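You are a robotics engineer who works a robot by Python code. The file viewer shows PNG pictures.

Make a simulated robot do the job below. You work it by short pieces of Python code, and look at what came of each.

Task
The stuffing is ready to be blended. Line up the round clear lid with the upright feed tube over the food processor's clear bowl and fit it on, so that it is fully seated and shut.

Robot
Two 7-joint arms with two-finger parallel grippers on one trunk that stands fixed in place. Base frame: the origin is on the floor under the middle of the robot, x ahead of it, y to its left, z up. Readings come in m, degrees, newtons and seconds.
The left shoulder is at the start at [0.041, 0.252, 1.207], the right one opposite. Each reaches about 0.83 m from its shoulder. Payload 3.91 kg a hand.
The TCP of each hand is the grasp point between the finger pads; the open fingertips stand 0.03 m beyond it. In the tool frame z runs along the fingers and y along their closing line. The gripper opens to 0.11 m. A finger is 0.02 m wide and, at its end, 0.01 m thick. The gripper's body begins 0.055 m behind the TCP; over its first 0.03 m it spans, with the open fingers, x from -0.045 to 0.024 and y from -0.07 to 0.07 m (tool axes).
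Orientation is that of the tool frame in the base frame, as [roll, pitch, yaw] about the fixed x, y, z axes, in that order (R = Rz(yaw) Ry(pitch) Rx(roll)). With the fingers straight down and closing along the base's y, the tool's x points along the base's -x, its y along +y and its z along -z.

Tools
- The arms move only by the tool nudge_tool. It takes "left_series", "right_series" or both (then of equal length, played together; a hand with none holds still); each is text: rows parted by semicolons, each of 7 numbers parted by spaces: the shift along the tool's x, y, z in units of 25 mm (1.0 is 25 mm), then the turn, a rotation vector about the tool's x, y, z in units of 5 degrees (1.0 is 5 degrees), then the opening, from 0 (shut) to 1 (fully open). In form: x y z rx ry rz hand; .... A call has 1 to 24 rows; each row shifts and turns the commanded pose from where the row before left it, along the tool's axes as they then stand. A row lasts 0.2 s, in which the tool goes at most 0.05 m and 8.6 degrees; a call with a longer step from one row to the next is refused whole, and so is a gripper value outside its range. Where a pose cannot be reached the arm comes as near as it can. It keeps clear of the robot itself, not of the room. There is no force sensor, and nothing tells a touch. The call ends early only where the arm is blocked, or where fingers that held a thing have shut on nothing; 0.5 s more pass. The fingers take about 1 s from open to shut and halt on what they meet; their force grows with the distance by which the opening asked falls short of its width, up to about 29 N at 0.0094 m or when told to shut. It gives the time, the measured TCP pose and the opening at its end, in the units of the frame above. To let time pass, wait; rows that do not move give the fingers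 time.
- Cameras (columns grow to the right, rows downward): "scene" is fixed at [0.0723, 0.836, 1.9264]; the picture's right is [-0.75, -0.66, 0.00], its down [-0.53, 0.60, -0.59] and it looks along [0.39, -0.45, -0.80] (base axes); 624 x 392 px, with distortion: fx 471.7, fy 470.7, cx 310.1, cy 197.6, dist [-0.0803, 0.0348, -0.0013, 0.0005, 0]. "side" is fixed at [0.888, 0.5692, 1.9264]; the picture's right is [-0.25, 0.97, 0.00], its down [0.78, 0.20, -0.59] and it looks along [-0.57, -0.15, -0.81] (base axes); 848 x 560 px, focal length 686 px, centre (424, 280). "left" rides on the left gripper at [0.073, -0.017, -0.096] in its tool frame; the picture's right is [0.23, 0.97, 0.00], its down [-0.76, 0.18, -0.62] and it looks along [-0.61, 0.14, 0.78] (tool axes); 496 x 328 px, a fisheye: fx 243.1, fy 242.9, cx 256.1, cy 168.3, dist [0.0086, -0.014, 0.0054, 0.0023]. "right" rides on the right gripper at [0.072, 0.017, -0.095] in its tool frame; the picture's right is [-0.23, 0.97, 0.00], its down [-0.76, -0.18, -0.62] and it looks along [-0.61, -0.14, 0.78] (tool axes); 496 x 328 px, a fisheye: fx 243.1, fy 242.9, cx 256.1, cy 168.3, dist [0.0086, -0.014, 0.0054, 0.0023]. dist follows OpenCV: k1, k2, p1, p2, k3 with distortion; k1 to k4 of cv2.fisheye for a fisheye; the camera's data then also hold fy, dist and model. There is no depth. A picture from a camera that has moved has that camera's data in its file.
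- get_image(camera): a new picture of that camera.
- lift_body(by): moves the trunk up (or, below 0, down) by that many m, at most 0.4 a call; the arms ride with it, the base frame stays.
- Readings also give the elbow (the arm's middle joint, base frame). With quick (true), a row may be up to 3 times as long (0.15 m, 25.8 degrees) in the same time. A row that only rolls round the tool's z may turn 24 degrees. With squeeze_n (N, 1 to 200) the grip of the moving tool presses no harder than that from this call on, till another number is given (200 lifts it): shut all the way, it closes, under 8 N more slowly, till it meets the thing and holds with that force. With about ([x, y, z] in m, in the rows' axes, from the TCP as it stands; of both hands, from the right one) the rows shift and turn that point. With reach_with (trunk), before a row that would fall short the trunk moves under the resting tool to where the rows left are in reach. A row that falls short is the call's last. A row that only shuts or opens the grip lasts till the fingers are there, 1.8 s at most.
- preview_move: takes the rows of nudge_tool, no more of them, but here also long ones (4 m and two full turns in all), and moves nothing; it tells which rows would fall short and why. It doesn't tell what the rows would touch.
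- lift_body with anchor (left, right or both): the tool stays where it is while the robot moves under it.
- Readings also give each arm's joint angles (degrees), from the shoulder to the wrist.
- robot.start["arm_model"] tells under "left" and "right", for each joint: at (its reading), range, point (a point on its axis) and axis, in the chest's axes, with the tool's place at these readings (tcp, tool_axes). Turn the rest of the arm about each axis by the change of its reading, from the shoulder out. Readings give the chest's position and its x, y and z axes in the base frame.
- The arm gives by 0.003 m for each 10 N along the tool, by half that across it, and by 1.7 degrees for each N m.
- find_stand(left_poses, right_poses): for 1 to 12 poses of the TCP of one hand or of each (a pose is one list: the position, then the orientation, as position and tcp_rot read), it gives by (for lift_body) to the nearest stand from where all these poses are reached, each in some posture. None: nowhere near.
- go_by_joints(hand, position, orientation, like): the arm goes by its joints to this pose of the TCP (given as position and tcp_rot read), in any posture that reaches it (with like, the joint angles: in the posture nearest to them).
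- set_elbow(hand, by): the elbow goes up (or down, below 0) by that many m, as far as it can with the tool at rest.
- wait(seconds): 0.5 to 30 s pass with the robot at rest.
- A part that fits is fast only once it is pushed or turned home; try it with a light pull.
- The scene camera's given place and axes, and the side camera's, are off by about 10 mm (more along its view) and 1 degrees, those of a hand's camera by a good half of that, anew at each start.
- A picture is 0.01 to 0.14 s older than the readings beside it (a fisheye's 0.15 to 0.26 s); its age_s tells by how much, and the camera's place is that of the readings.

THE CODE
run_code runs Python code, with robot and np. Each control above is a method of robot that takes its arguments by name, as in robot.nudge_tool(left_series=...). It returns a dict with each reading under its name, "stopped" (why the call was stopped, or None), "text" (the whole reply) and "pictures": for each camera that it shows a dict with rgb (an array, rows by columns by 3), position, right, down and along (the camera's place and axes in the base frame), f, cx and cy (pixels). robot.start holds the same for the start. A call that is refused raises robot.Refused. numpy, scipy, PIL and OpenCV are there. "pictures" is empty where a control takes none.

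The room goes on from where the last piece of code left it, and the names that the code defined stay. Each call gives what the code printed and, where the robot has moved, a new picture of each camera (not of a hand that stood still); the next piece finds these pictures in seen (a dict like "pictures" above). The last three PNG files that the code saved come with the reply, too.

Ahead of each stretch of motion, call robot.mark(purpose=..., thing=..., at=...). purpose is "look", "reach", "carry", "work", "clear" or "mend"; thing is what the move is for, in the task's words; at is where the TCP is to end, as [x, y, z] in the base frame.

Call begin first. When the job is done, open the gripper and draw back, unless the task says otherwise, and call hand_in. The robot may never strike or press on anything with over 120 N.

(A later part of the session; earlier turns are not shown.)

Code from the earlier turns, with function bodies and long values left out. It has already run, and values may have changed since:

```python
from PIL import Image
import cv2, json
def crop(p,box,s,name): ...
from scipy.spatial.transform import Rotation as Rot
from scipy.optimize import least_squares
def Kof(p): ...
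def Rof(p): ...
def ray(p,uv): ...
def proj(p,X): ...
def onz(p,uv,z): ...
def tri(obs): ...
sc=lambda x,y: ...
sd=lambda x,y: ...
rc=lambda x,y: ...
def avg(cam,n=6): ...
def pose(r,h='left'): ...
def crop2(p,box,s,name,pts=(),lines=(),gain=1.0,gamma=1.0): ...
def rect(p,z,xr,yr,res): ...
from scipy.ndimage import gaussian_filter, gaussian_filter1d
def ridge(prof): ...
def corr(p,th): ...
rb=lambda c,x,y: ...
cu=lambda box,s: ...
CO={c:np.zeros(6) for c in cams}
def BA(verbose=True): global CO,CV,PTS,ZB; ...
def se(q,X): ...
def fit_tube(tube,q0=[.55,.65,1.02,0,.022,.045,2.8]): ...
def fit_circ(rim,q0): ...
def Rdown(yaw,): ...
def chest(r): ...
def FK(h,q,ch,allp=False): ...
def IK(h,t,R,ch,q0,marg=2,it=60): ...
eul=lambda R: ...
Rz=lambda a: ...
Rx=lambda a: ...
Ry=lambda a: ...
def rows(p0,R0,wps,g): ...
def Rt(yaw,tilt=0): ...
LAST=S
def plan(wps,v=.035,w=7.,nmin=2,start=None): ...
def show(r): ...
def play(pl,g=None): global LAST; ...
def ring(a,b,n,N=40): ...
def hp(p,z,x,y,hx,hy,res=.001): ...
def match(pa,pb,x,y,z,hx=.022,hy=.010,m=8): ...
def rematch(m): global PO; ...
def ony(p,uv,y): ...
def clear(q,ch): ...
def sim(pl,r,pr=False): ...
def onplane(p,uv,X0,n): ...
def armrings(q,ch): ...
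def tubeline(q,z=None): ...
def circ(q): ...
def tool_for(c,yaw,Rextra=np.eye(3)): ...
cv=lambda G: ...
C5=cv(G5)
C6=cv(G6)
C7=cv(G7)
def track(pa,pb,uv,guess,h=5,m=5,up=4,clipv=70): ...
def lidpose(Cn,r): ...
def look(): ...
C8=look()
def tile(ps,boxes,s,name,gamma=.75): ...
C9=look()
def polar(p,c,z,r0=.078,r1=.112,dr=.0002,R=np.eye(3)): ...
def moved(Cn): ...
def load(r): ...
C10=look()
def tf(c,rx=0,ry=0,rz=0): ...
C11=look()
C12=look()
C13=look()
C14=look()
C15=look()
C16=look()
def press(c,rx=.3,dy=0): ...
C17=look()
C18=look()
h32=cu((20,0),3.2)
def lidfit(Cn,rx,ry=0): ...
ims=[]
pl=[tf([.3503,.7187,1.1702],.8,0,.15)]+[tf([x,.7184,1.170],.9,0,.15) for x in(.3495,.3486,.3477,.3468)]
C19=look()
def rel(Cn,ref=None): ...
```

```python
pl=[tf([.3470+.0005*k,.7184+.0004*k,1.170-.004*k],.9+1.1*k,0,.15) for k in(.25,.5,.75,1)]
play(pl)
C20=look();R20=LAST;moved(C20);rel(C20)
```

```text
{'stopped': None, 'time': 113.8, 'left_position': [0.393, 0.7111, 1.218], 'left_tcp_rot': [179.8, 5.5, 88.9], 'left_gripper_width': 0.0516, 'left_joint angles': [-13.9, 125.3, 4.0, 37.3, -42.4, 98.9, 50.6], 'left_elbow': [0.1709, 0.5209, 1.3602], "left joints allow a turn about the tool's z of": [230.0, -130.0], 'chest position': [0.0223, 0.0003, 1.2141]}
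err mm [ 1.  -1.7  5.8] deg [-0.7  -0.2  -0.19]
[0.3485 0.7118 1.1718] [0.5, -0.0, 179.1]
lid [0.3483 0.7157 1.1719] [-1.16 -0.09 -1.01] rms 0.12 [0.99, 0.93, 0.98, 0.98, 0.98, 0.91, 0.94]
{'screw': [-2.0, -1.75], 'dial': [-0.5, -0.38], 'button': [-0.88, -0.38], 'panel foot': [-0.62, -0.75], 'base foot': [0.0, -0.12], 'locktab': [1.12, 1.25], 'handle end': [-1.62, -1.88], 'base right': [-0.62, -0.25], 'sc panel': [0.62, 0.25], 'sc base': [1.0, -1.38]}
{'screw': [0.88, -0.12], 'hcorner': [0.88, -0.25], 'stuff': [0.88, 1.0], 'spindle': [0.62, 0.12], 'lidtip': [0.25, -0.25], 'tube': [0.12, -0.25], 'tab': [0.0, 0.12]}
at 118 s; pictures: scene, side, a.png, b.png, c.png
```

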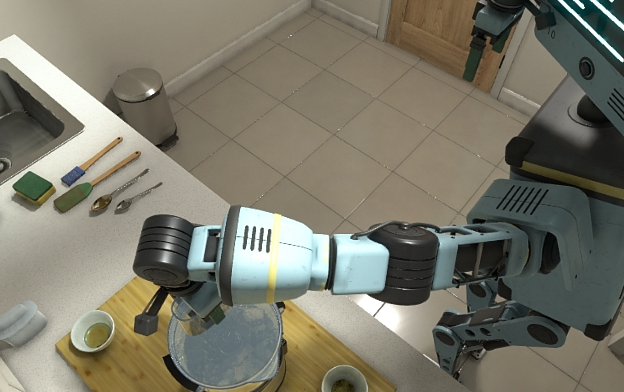

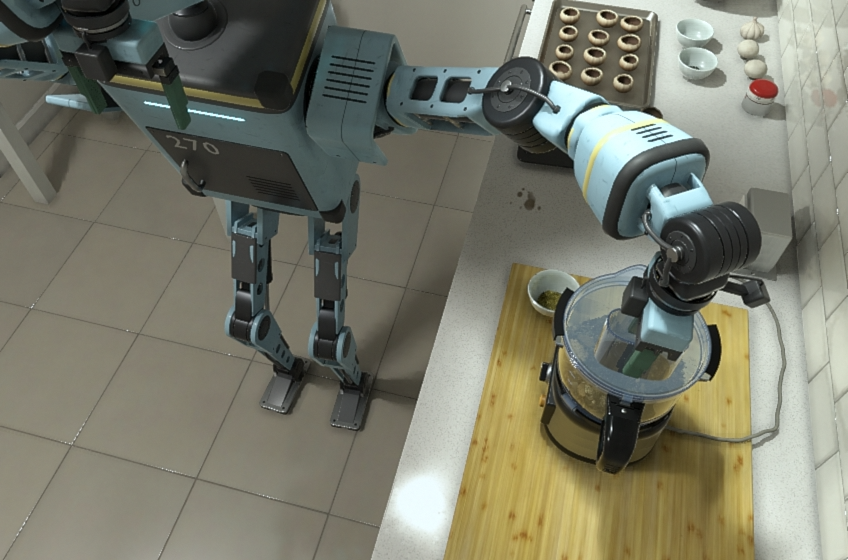

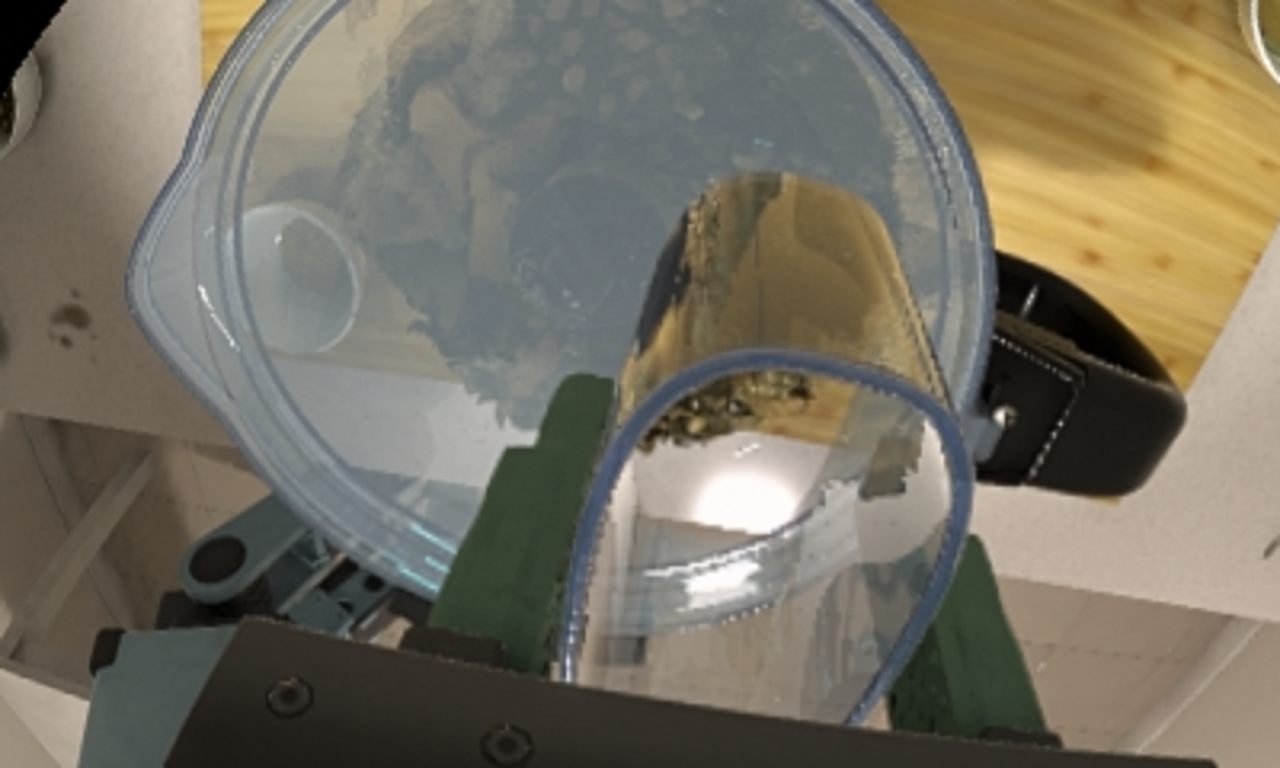

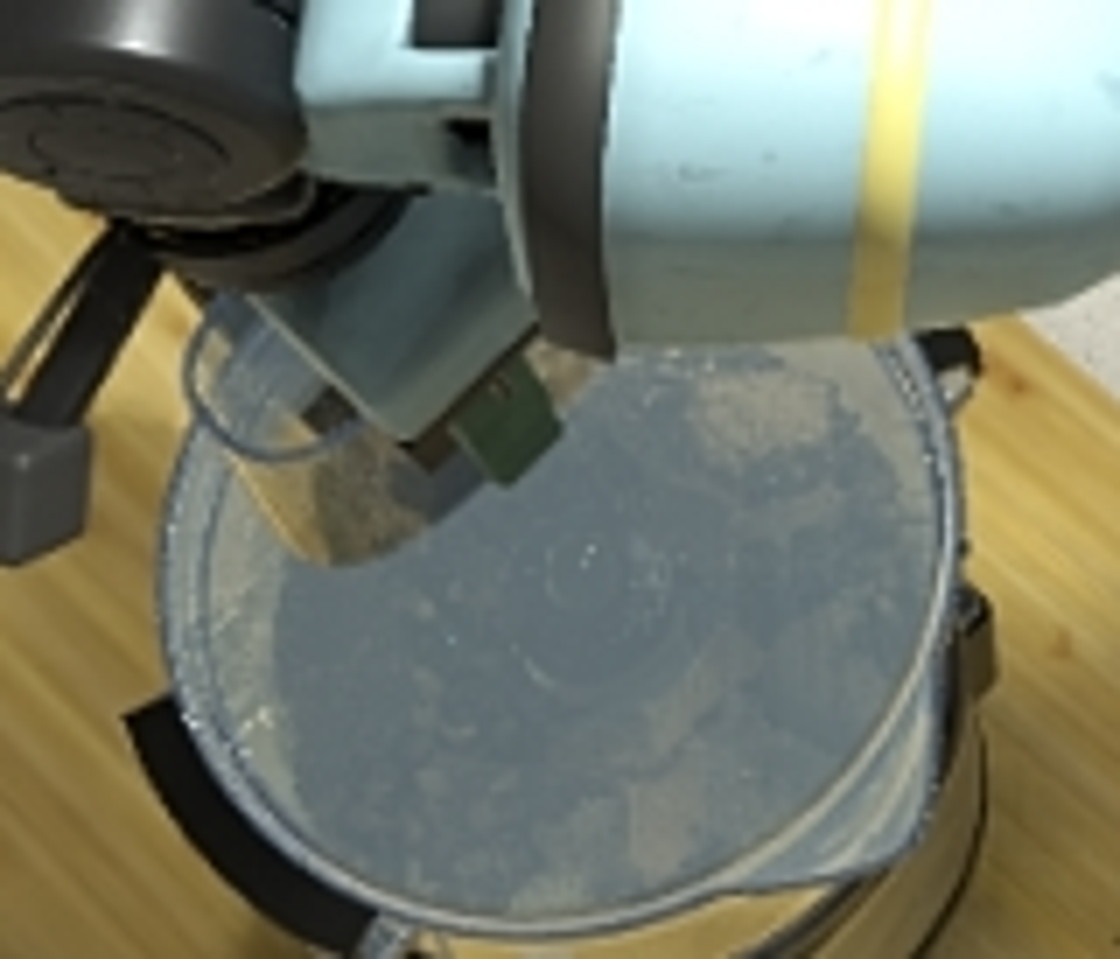

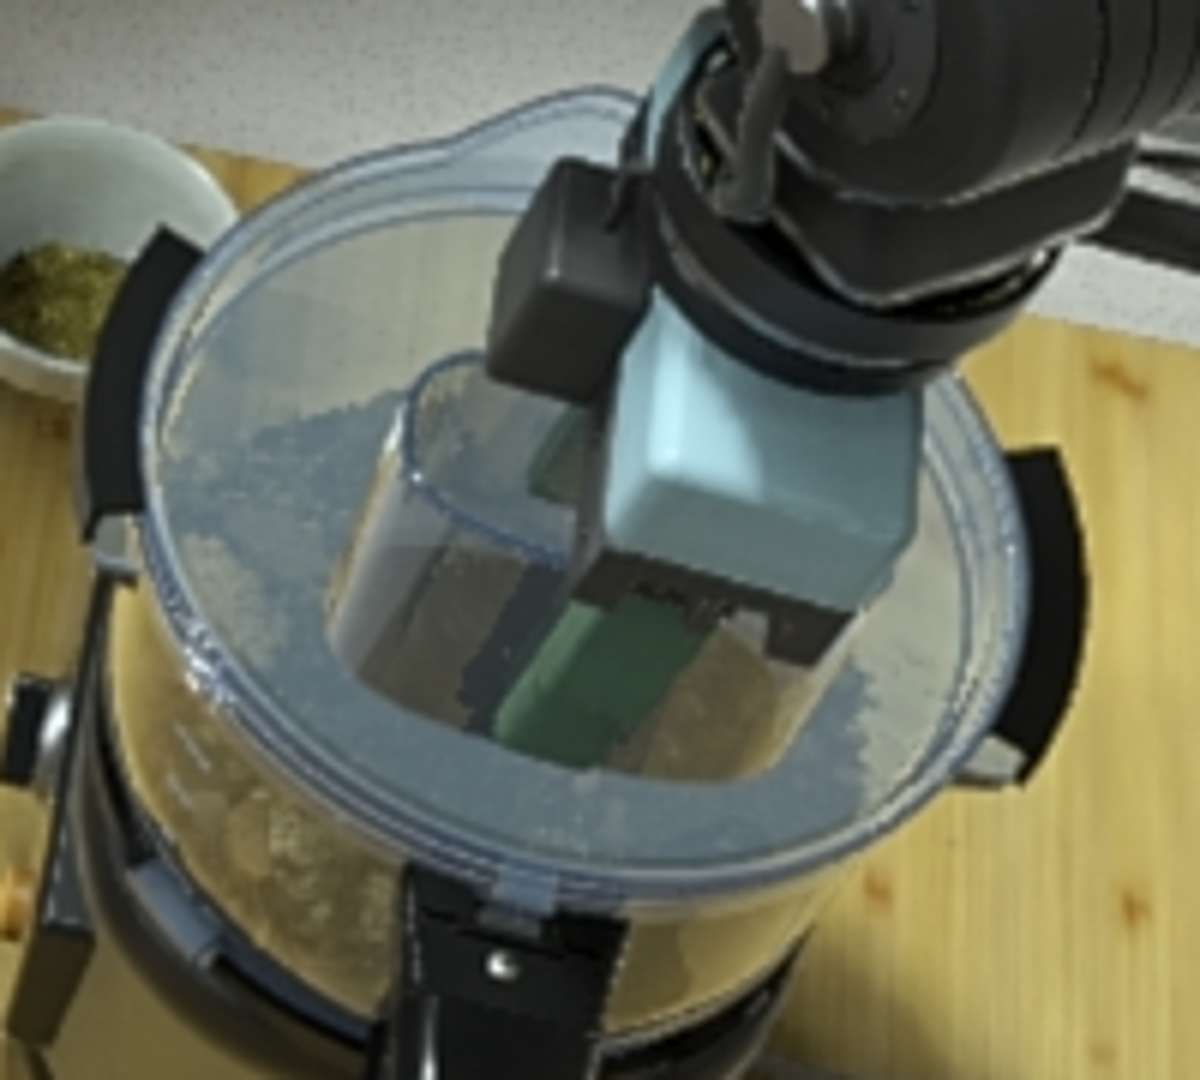

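```python
play([tf([.349,.719,1.1685],1.2,0,.2),tf([.3506,.7192,1.1705],.4,0,.3)])
C21=look();R21=LAST;moved(C21);rel(C21)
ST={6:(C6,0),7:(C7,1),8:(C8,1.1),9:(C9,1.05),10:(C10,1.2),11:(C11,-1.7),12:(C12,-1.4),13:(C13,-.7),14:(C14,-1.5),16:(C16,-.5),17:(C17,-1.8),20:(C20,-1.1),21:(C21,-1.8)}
ims=[]
for k,(Cn,rx) in ST.items():
    a=Cn['left']['rgb'].astype(float)
    t1_=a[0:40,275:325];t2_=a[0:40,75:125]
    im=np.clip((np.hstack([t2_,t1_])-60)*2,0,255).astype(np.uint8);im=cv2.resize(im,None,fx=5,fy=5,interpolation=cv2.INTER_CUBIC)
    cv2.putText(im,str(k),(200,180),0,1,(255,0,0),2);ims.append(im)
ims+=[ims[0]*0]*2
Image.fromarray(np.vstack([np.hstack(ims[i:i+3]) for i in range(0,15,3)])).save('a.png')
tile([C7['side'],C17['side'],C21['side']],[(685,360,730,392),(545,325,590,355),(550,280,595,315)],11,'b.png',.6)
tile([C7['left'],C17['left'],C21['left']],[(125,165,170,200),(195,170,240,215)],11,'c.png',1)
```

```text
{'stopped': None, 'time': 122.5, 'left_position': [0.3942, 0.7126, 1.2171], 'left_tcp_rot': [-179.9, 5.8, 89.2], 'left_gripper_width': 0.0516, 'left_joint angles': [-16.4, 125.7, 4.9, 34.4, -41.5, 100.0, 49.6], 'left_elbow': [0.1747, 0.5223, 1.3522], "left joints allow a turn about the tool's z of": [220.0, -130.0], 'chest position': [0.0222, -0.0013, 1.2145]}
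err mm [-0.9 -2.   0.2] deg [ 0.6   0.11 -0.06]
[0.3495 0.7129 1.1711] [0.8, -0.3, 179.37]
lid [0.3493 0.7164 1.1721] [-1.59  0.23 -0.49] rms 0.11 [0.99, 0.93, 0.98, 0.98, 0.98, 0.97, 0.91]
{'screw': [-1.38, -1.38], 'dial': [-0.5, -0.25], 'button': [-0.75, -0.38], 'panel foot': [-0.5, -0.75], 'base foot': [0.25, -0.12], 'locktab': [0.0, -0.12], 'handle end': [-1.88, -1.12], 'base right': [-0.88, 0.38], 'sc panel': [0.62, 0.25], 'sc base': [1.12, -1.5]}
{'screw': [-0.12, 0.62], 'hcorner': [-0.12, 0.5], 'stuff': [1.0, 0.88], 'spindle': [0.25, 0.12], 'lidtip': [0.12, -0.25], 'tube': [0.0, 0.25], 'tab': [0.0, 0.25]}
at 126 s; pictures: scene, side, a.png, b.png, c.png
```

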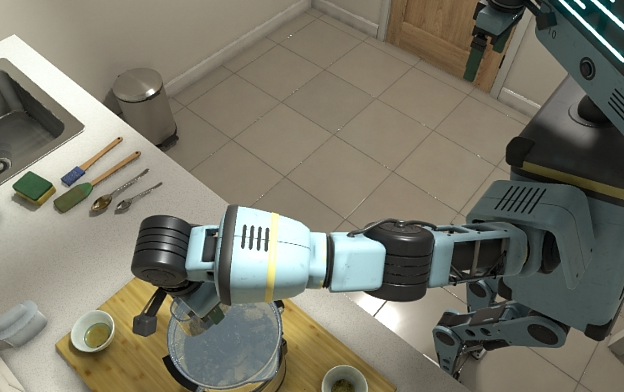

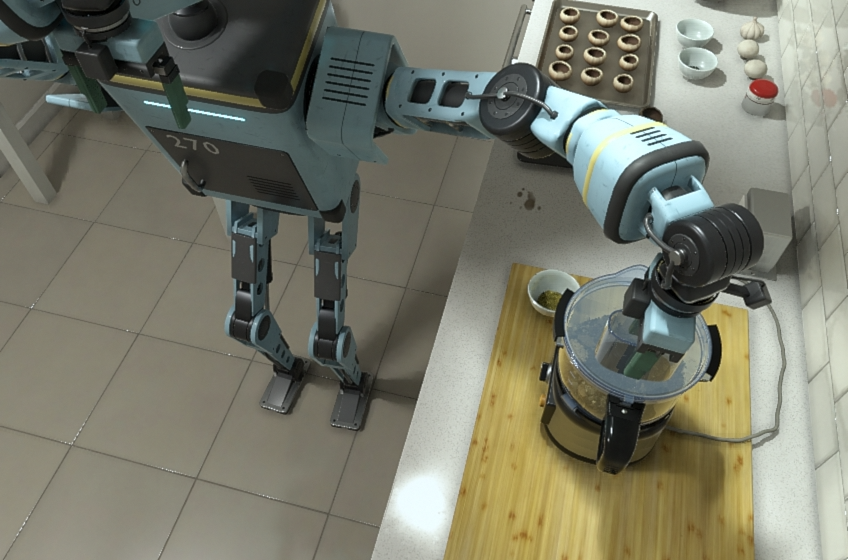

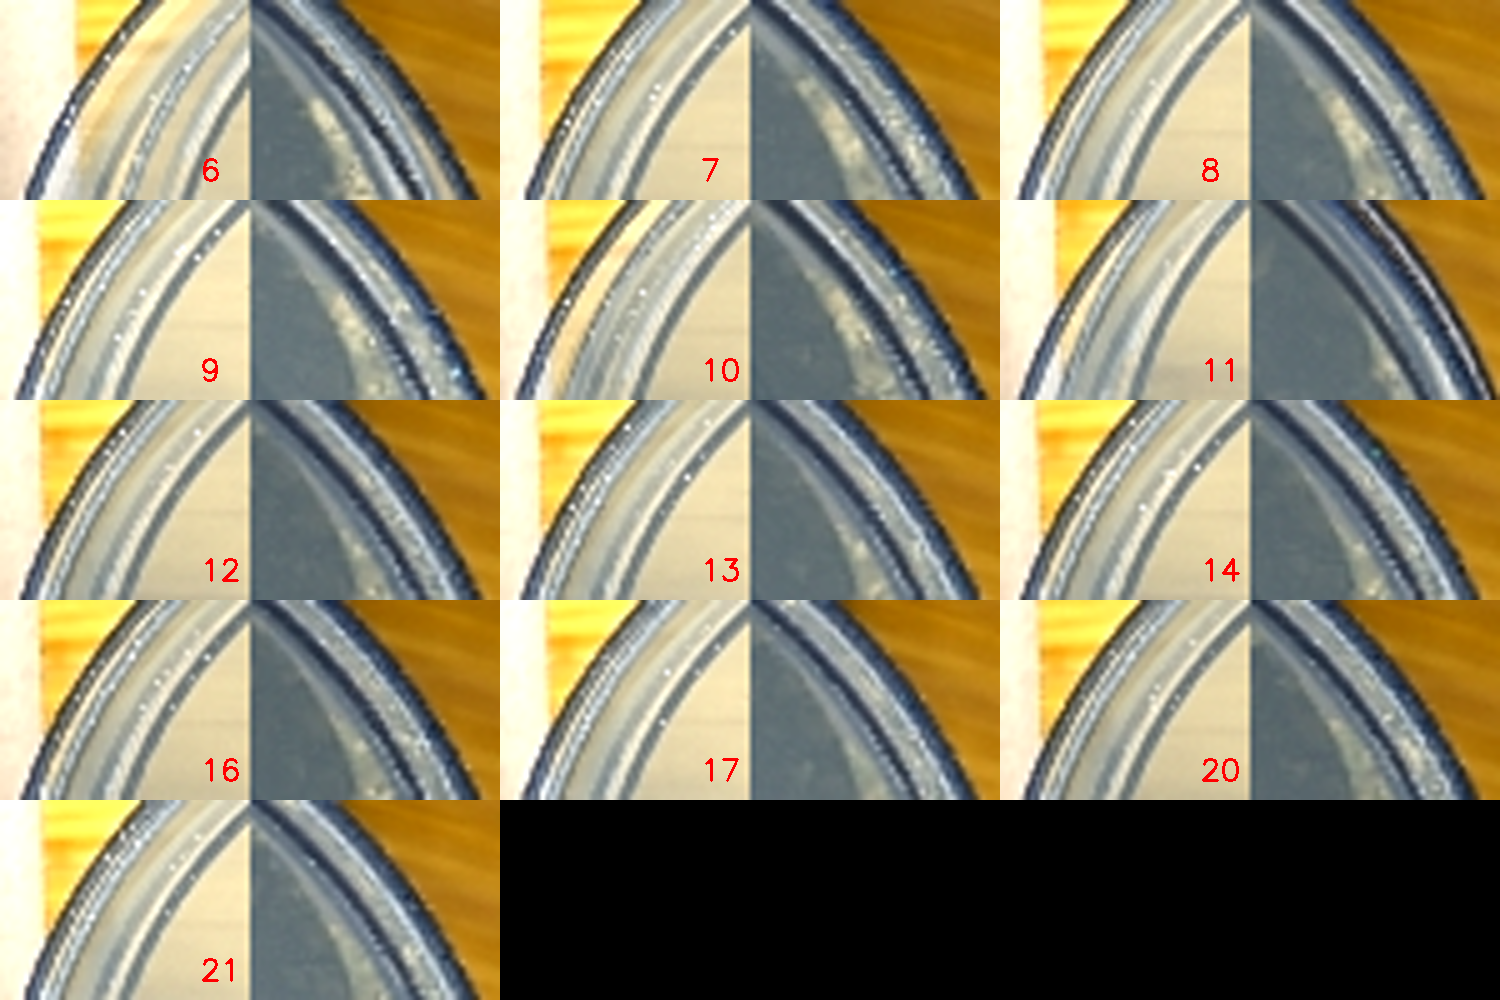

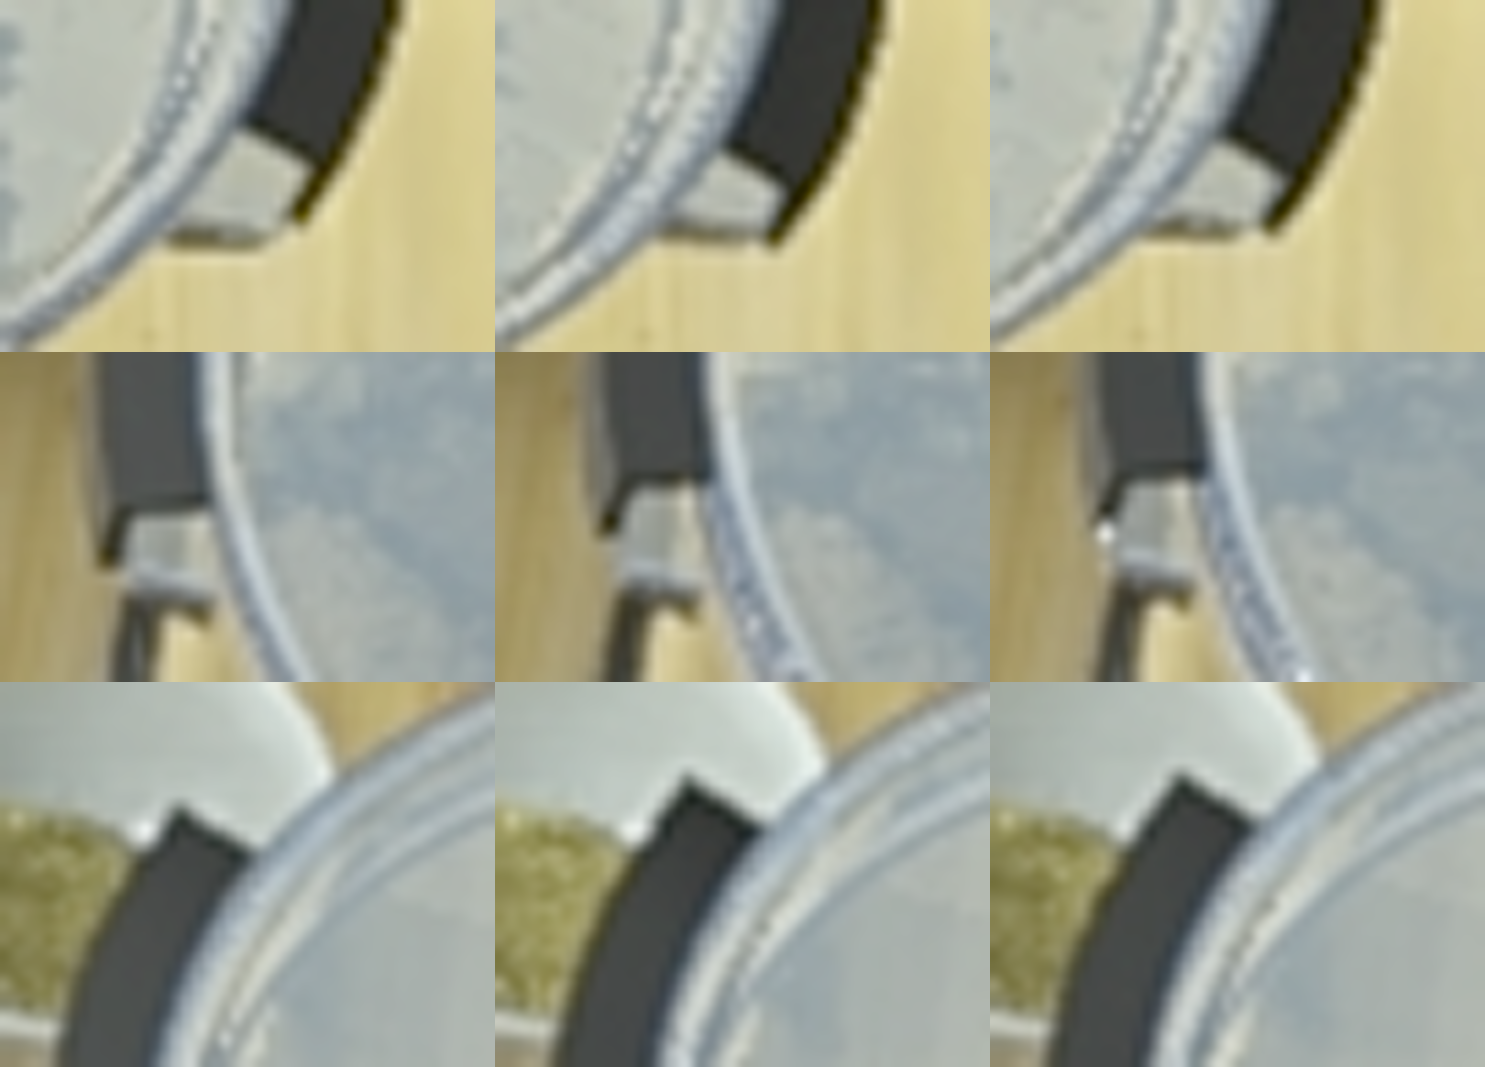

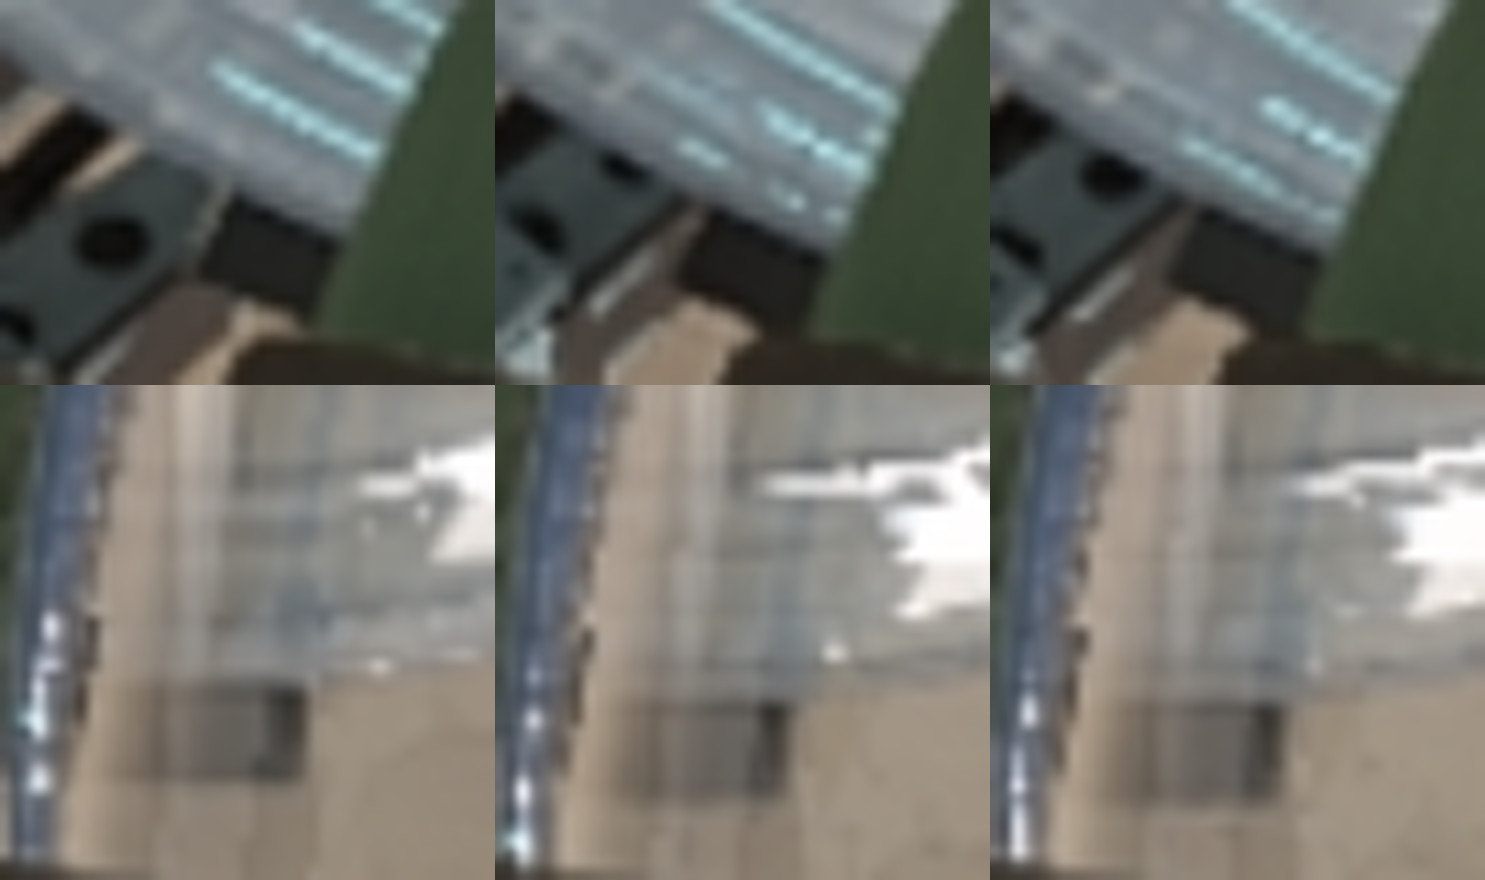

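```python
robot.mark(purpose='mend',thing='centre the clear lid so its clips pass the ledges',at=[.394,.711,1.221])
pl=[tf([.3495,.7182,1.173],.3,0,.2),tf([.3492,.7178,1.175],.3,0,.2),tf([.3492,.7165,1.175],.3,0,.2),tf([.3492,.7150,1.175],.3,0,.2)]
play(pl)
C22=look();R22=LAST;moved(C22);rel(C22)
def prof(L):
    ims=[]
    for Cn in L:
        a=Cn['left']['rgb'].astype(float)
        im=np.clip((np.hstack([a[0:40,75:125],a[0:40,275:325]])-60)*2,0,255).astype(np.uint8);ims.append(cv2.resize(im,None,fx=5,fy=5,interpolation=cv2.INTER_CUBIC))
    tile([Cn['side'] for Cn in L],[(680,360,730,392),(540,325,590,355),(600,385,650,420)],10,'b.png',.6)
    Image.fromarray(np.vstack([np.hstack(ims),np.array(Image.open('b.png'))])).save('b.png')
prof([C7,C21,C22])
```

```text
{'stopped': None, 'time': 128.2, 'left_position': [0.3925, 0.7129, 1.2194], 'left_tcp_rot': [179.5, 5.9, 89.0], 'left_gripper_width': 0.0516, 'left_joint angles': [-14.6, 125.5, 4.4, 36.1, -41.8, 99.6, 50.3], 'left_elbow': [0.1693, 0.5227, 1.3556], "left joints allow a turn about the tool's z of": [220.0, -130.0], 'chest position': [0.022, 0.0002, 1.2145]}
err mm [-1.2  2.5 -2. ] deg [ 0.59 -0.49 -0.1 ]
[0.3482 0.7132 1.173 ] [0.9, 0.3, 179.23]
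lid [0.3485 0.7159 1.1726] [-1.29 -0.27 -1.06] rms 0.16 [0.99, 0.94, 0.98, 0.98, 0.98, 0.82, 0.95]
{'screw': [-2.0, -1.62], 'dial': [-0.5, -0.38], 'button': [-0.75, -0.38], 'panel foot': [-0.5, -0.75], 'base foot': [0.25, -0.12], 'locktab': [0.12, 0.25], 'handle end': [-2.62, -1.5], 'base right': [-0.88, 0.38], 'sc panel': [0.62, 0.25], 'sc base': [1.12, -1.5]}
{'screw': [-0.38, -0.62], 'hcorner': [-0.38, -0.88], 'stuff': [0.62, 0.12], 'spindle': [0.5, -0.88], 'lidtip': [0.25, -0.62], 'tube': [0.12, -0.12], 'tab': [0.12, 0.25]}
at 130 s; pictures: scene, side, a.png, c.png, b.png
```

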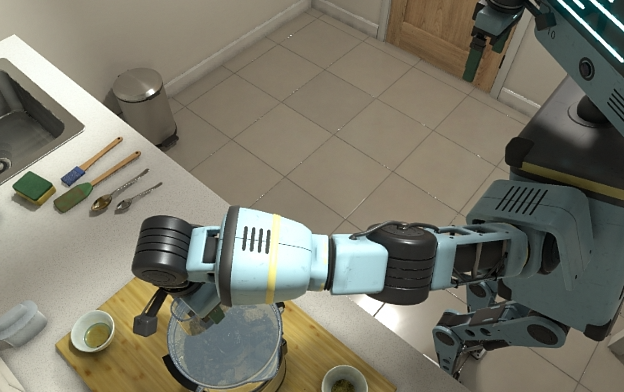

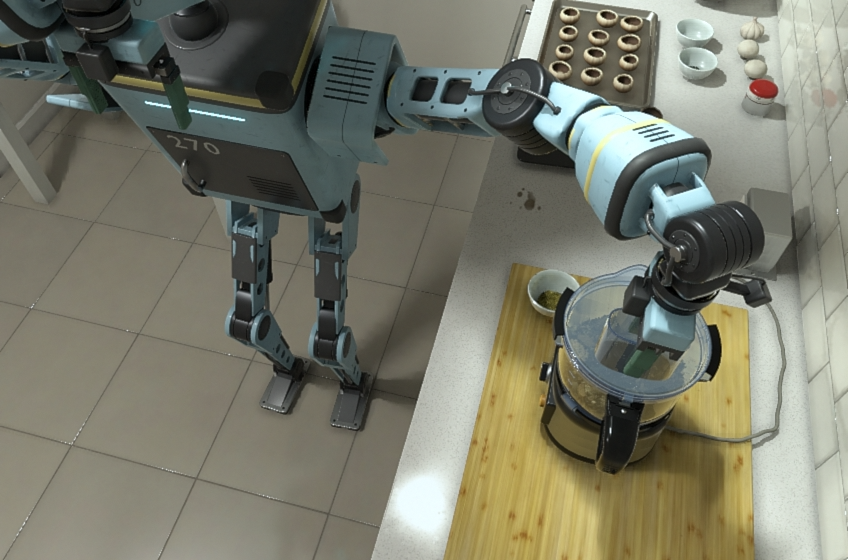

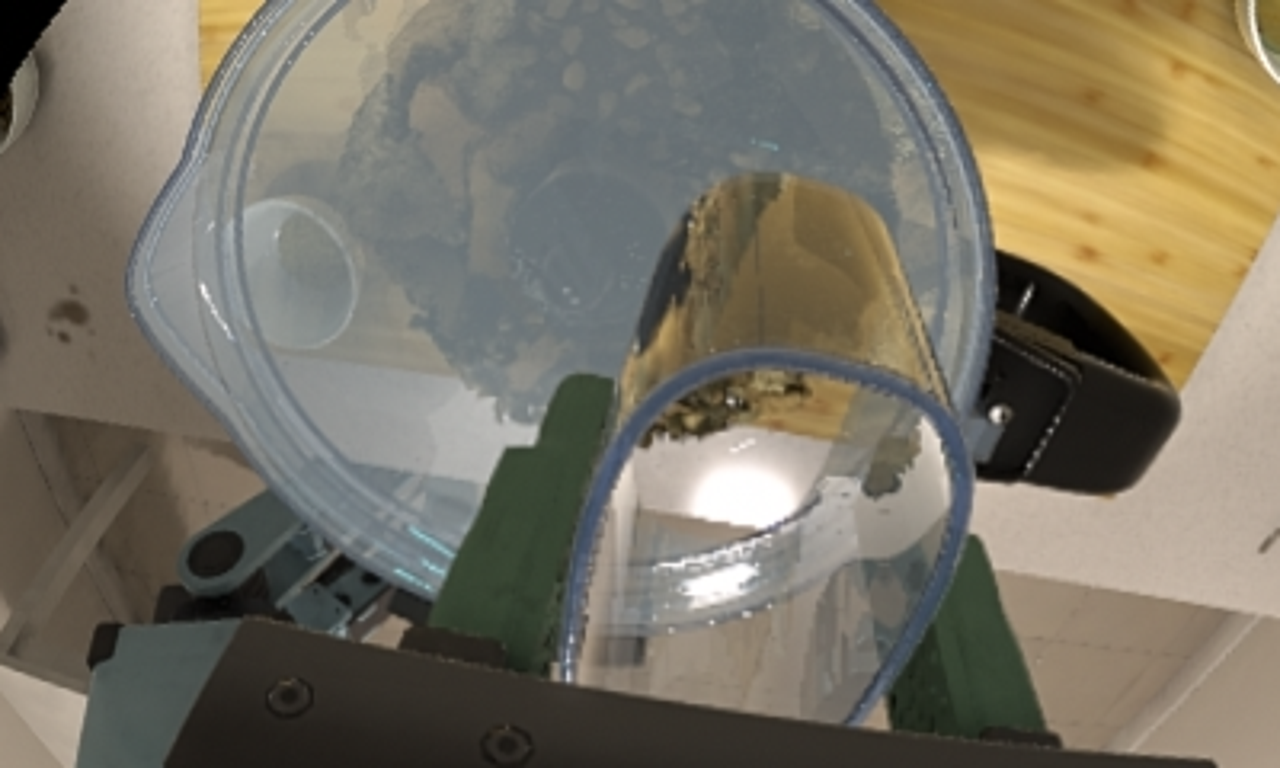

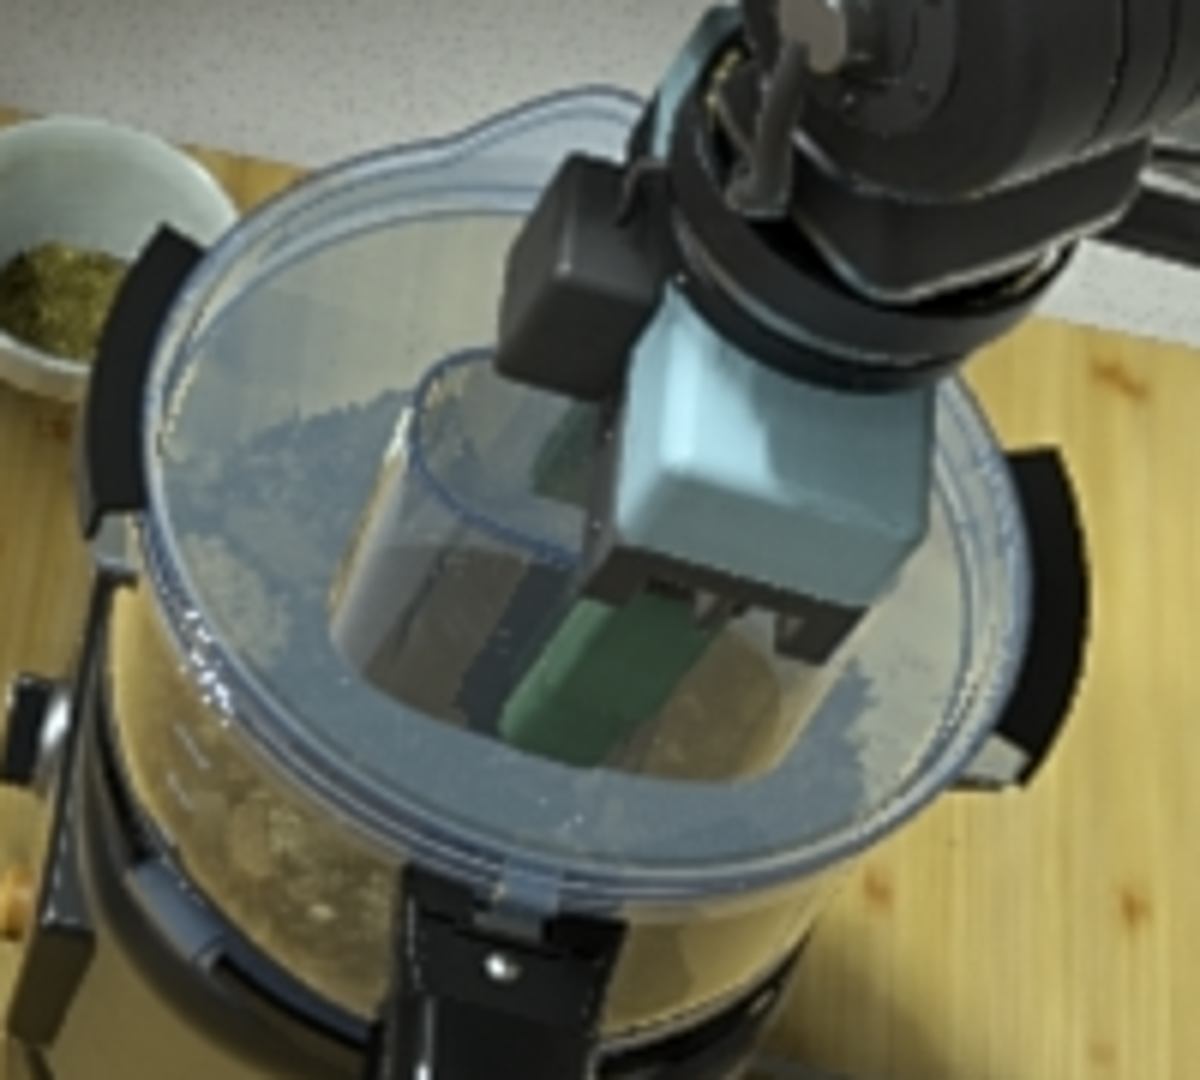

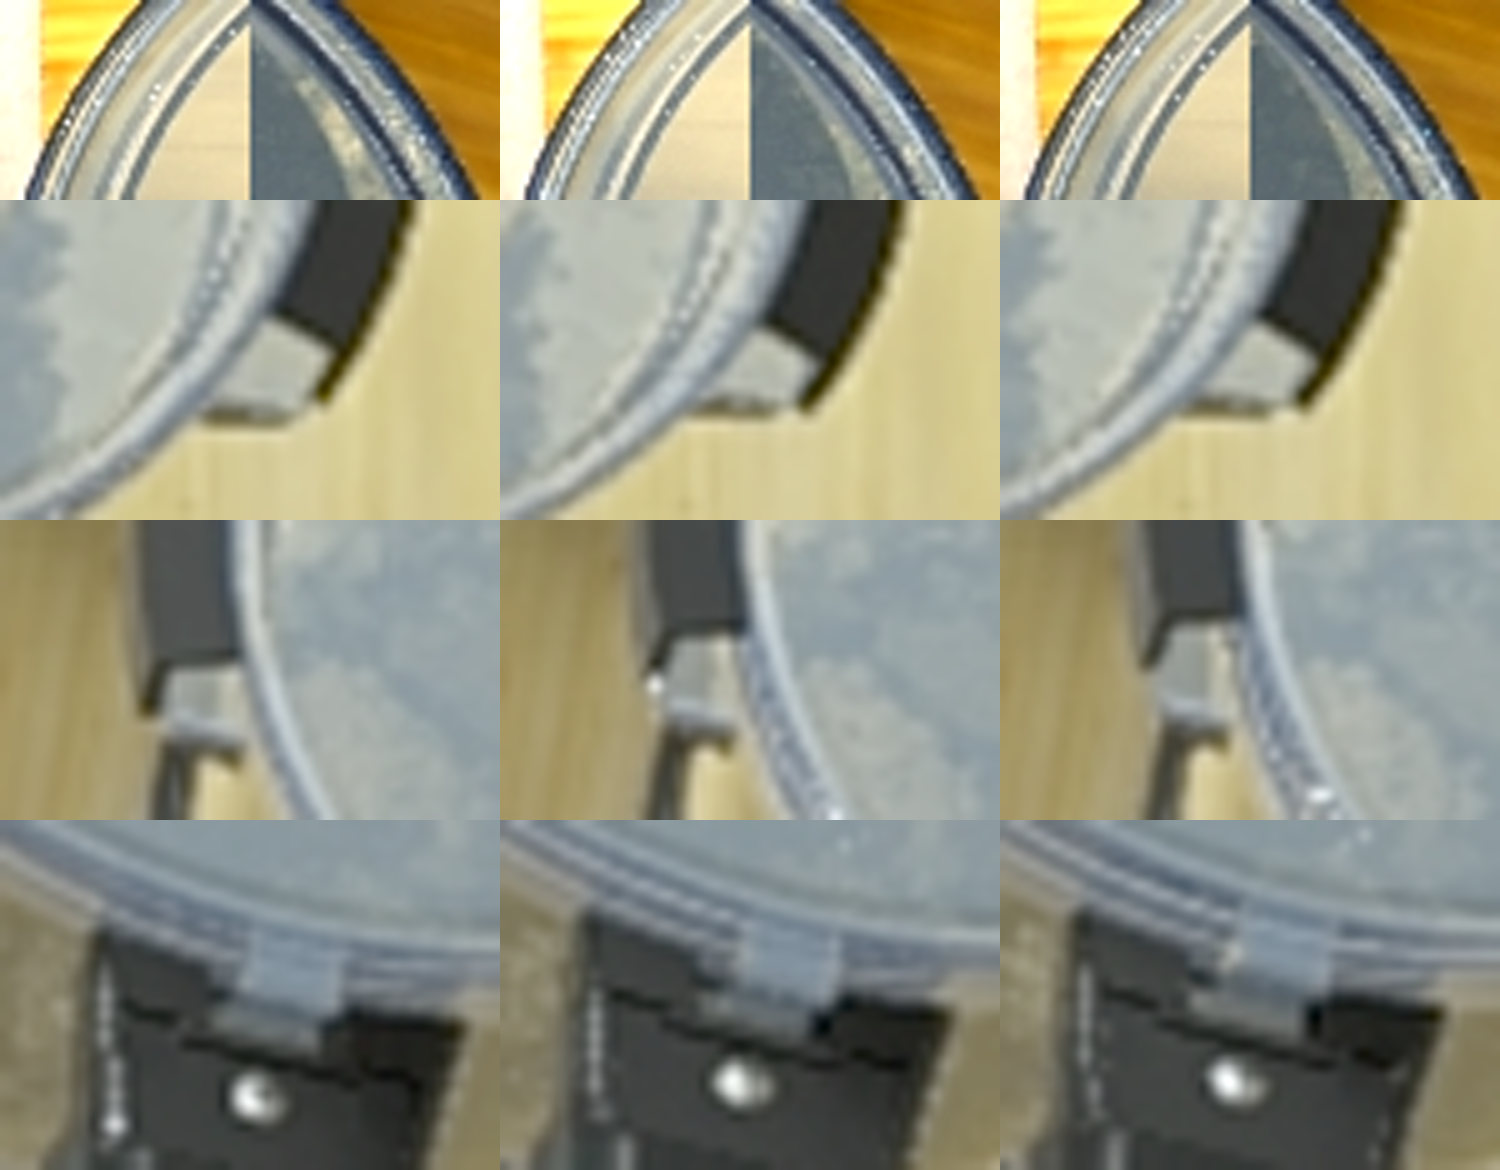

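```python
def dif(a,b,box,s):
    f=lambda p:np.log(p['rgb'][box[1]:box[3],box[0]:box[2]].mean(2)+15)
    d=f(b)-f(a);d-=gaussian_filter(d,6)
    return cv2.resize(np.clip(128+d*350,0,255).astype(np.uint8),None,fx=s,fy=s,interpolation=cv2.INTER_CUBIC)
bx=(530,350,700,485)
Image.fromarray(np.vstack([np.hstack([dif(C7['side'],c['side'],bx,3) for c in L]) for L in([C12,C13,C14],[C16,C17,C18],[C20,C21,C22])])).save('a.png')
RC=avg('right');RC=corr(dict(RC,cam='right'),CO['right'])
tile([C5['right'],RC],[(455,5,496,90)],10,'b.png',1)
print(C5['right']['position'],RC['position'])
```

```text
[0.2216 0.063  1.4781] [0.2211 0.0648 1.4791]
at 130 s; pictures: a.png, b.png
```

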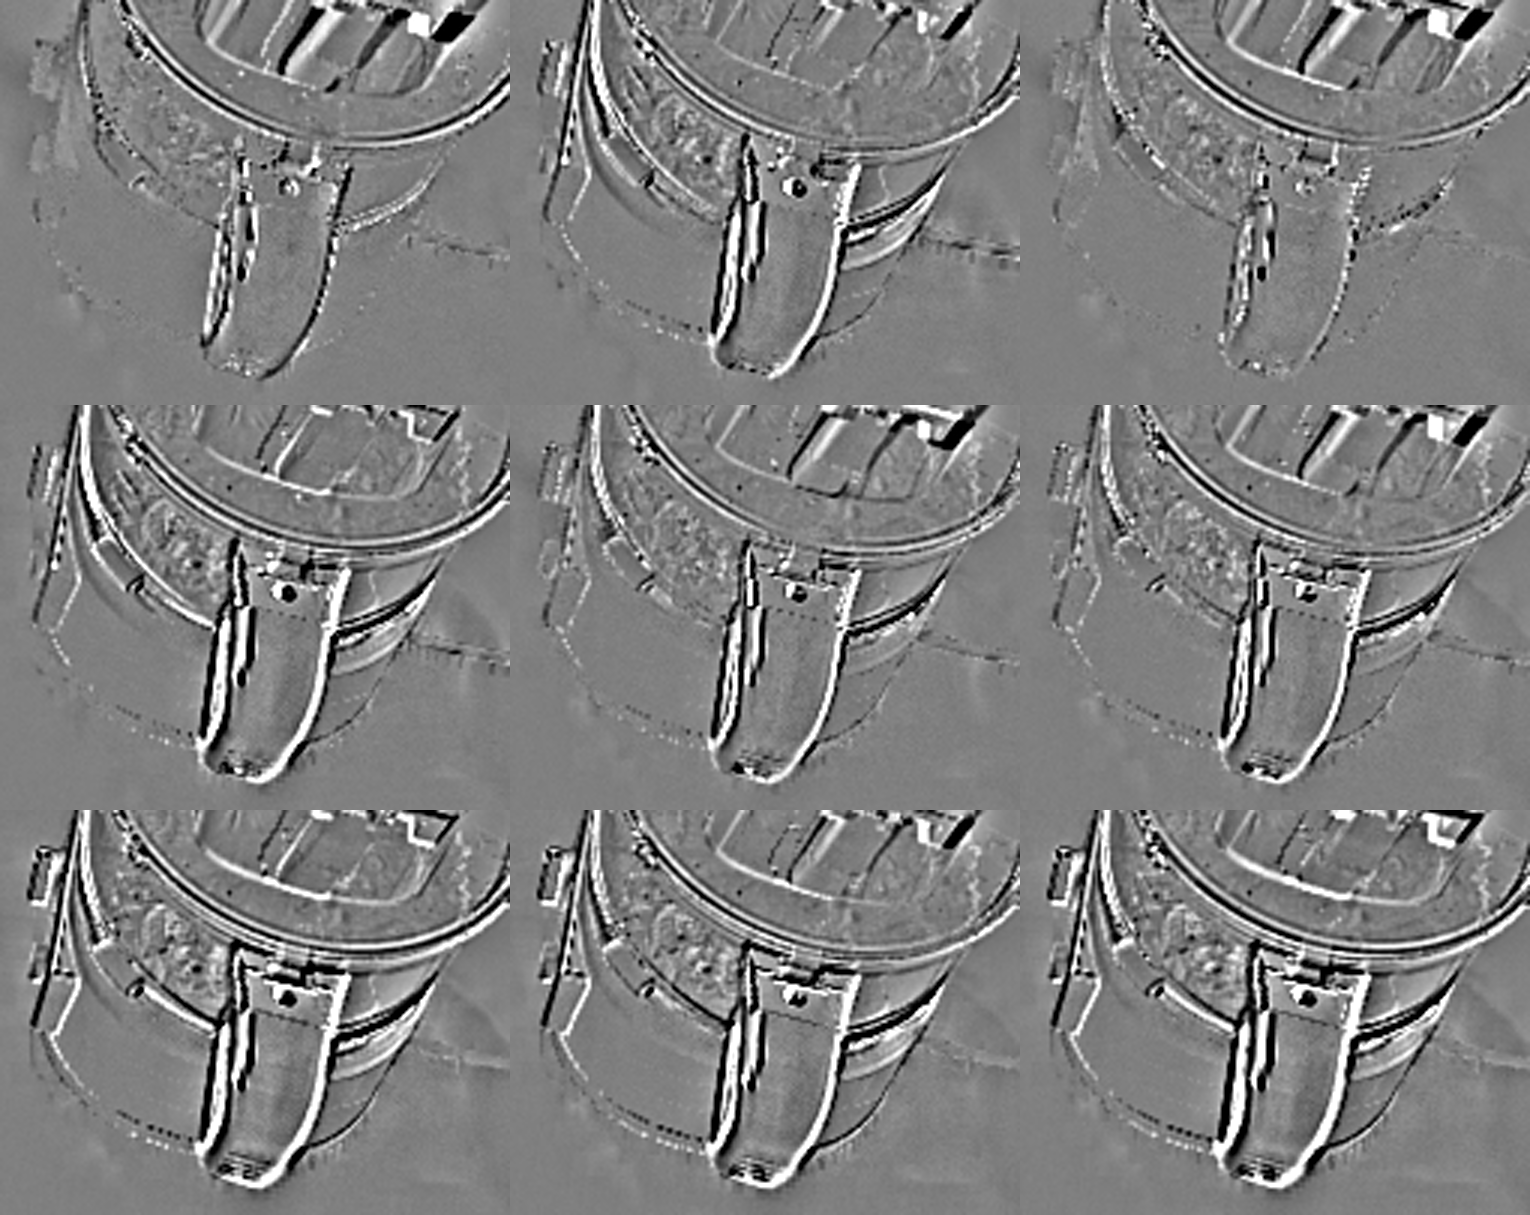

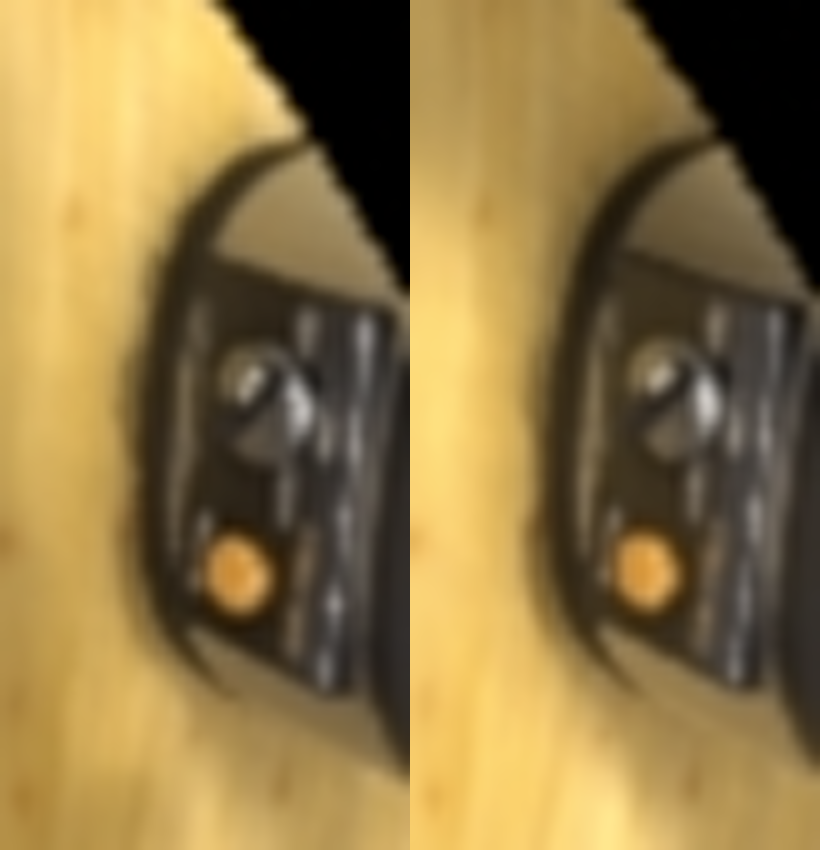

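```python
pl=[tf([.3488,.7163,1.176],.4,0,.1),tf([.3486,.7165,1.1772],.8,0,.1),tf([.3486,.7165,1.1775],1.4,0,.1),tf([.3486,.7165,1.1772],1.9,0,.1)]
play(pl)
C23=look();R23=LAST;moved(C23);rel(C23);prof([C7,C22,C23])
```

```text
{'stopped': None, 'time': 131.6, 'left_position': [0.3938, 0.7105, 1.222], 'left_tcp_rot': [179.5, 5.4, 89.1], 'left_gripper_width': 0.0516, 'left_joint angles': [-13.1, 125.6, 3.8, 37.8, -42.5, 98.9, 51.2], 'left_elbow': [0.1674, 0.5232, 1.3577], "left joints allow a turn about the tool's z of": [230.0, -130.0], 'chest position': [0.0221, 0.0, 1.2145]}
err mm [ 0.7 -0.  -1.4] deg [-0.51 -0.5   0.09]
[0.3495 0.7111 1.1756] [0.4, 0.3, 179.33]
lid [0.3485 0.7141 1.175 ] [-0.83 -0.53 -0.77] rms 0.12 [1.0, 0.94, 0.98, 0.98, 0.97, 0.81, 0.98]
{'screw': [-3.0, -2.25], 'dial': [-0.5, -0.38], 'button': [-0.75, -0.38], 'panel foot': [-0.62, -0.5], 'base foot': [0.12, -0.12], 'locktab': [1.5, 1.5], 'handle end': [-2.25, -2.0], 'base right': [-1.12, 0.62], 'sc panel': [0.62, 0.38], 'sc base': [1.12, -1.5]}
{'screw': [-0.88, -1.62], 'hcorner': [-1.25, -1.5], 'stuff': [0.75, -0.38], 'spindle': [0.62, -1.5], 'lidtip': [0.75, 3.62], 'tube': [0.5, -0.62], 'tab': [0.12, 0.25]}
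at 136 s; pictures: scene, side, a.png, c.png, b.png
```

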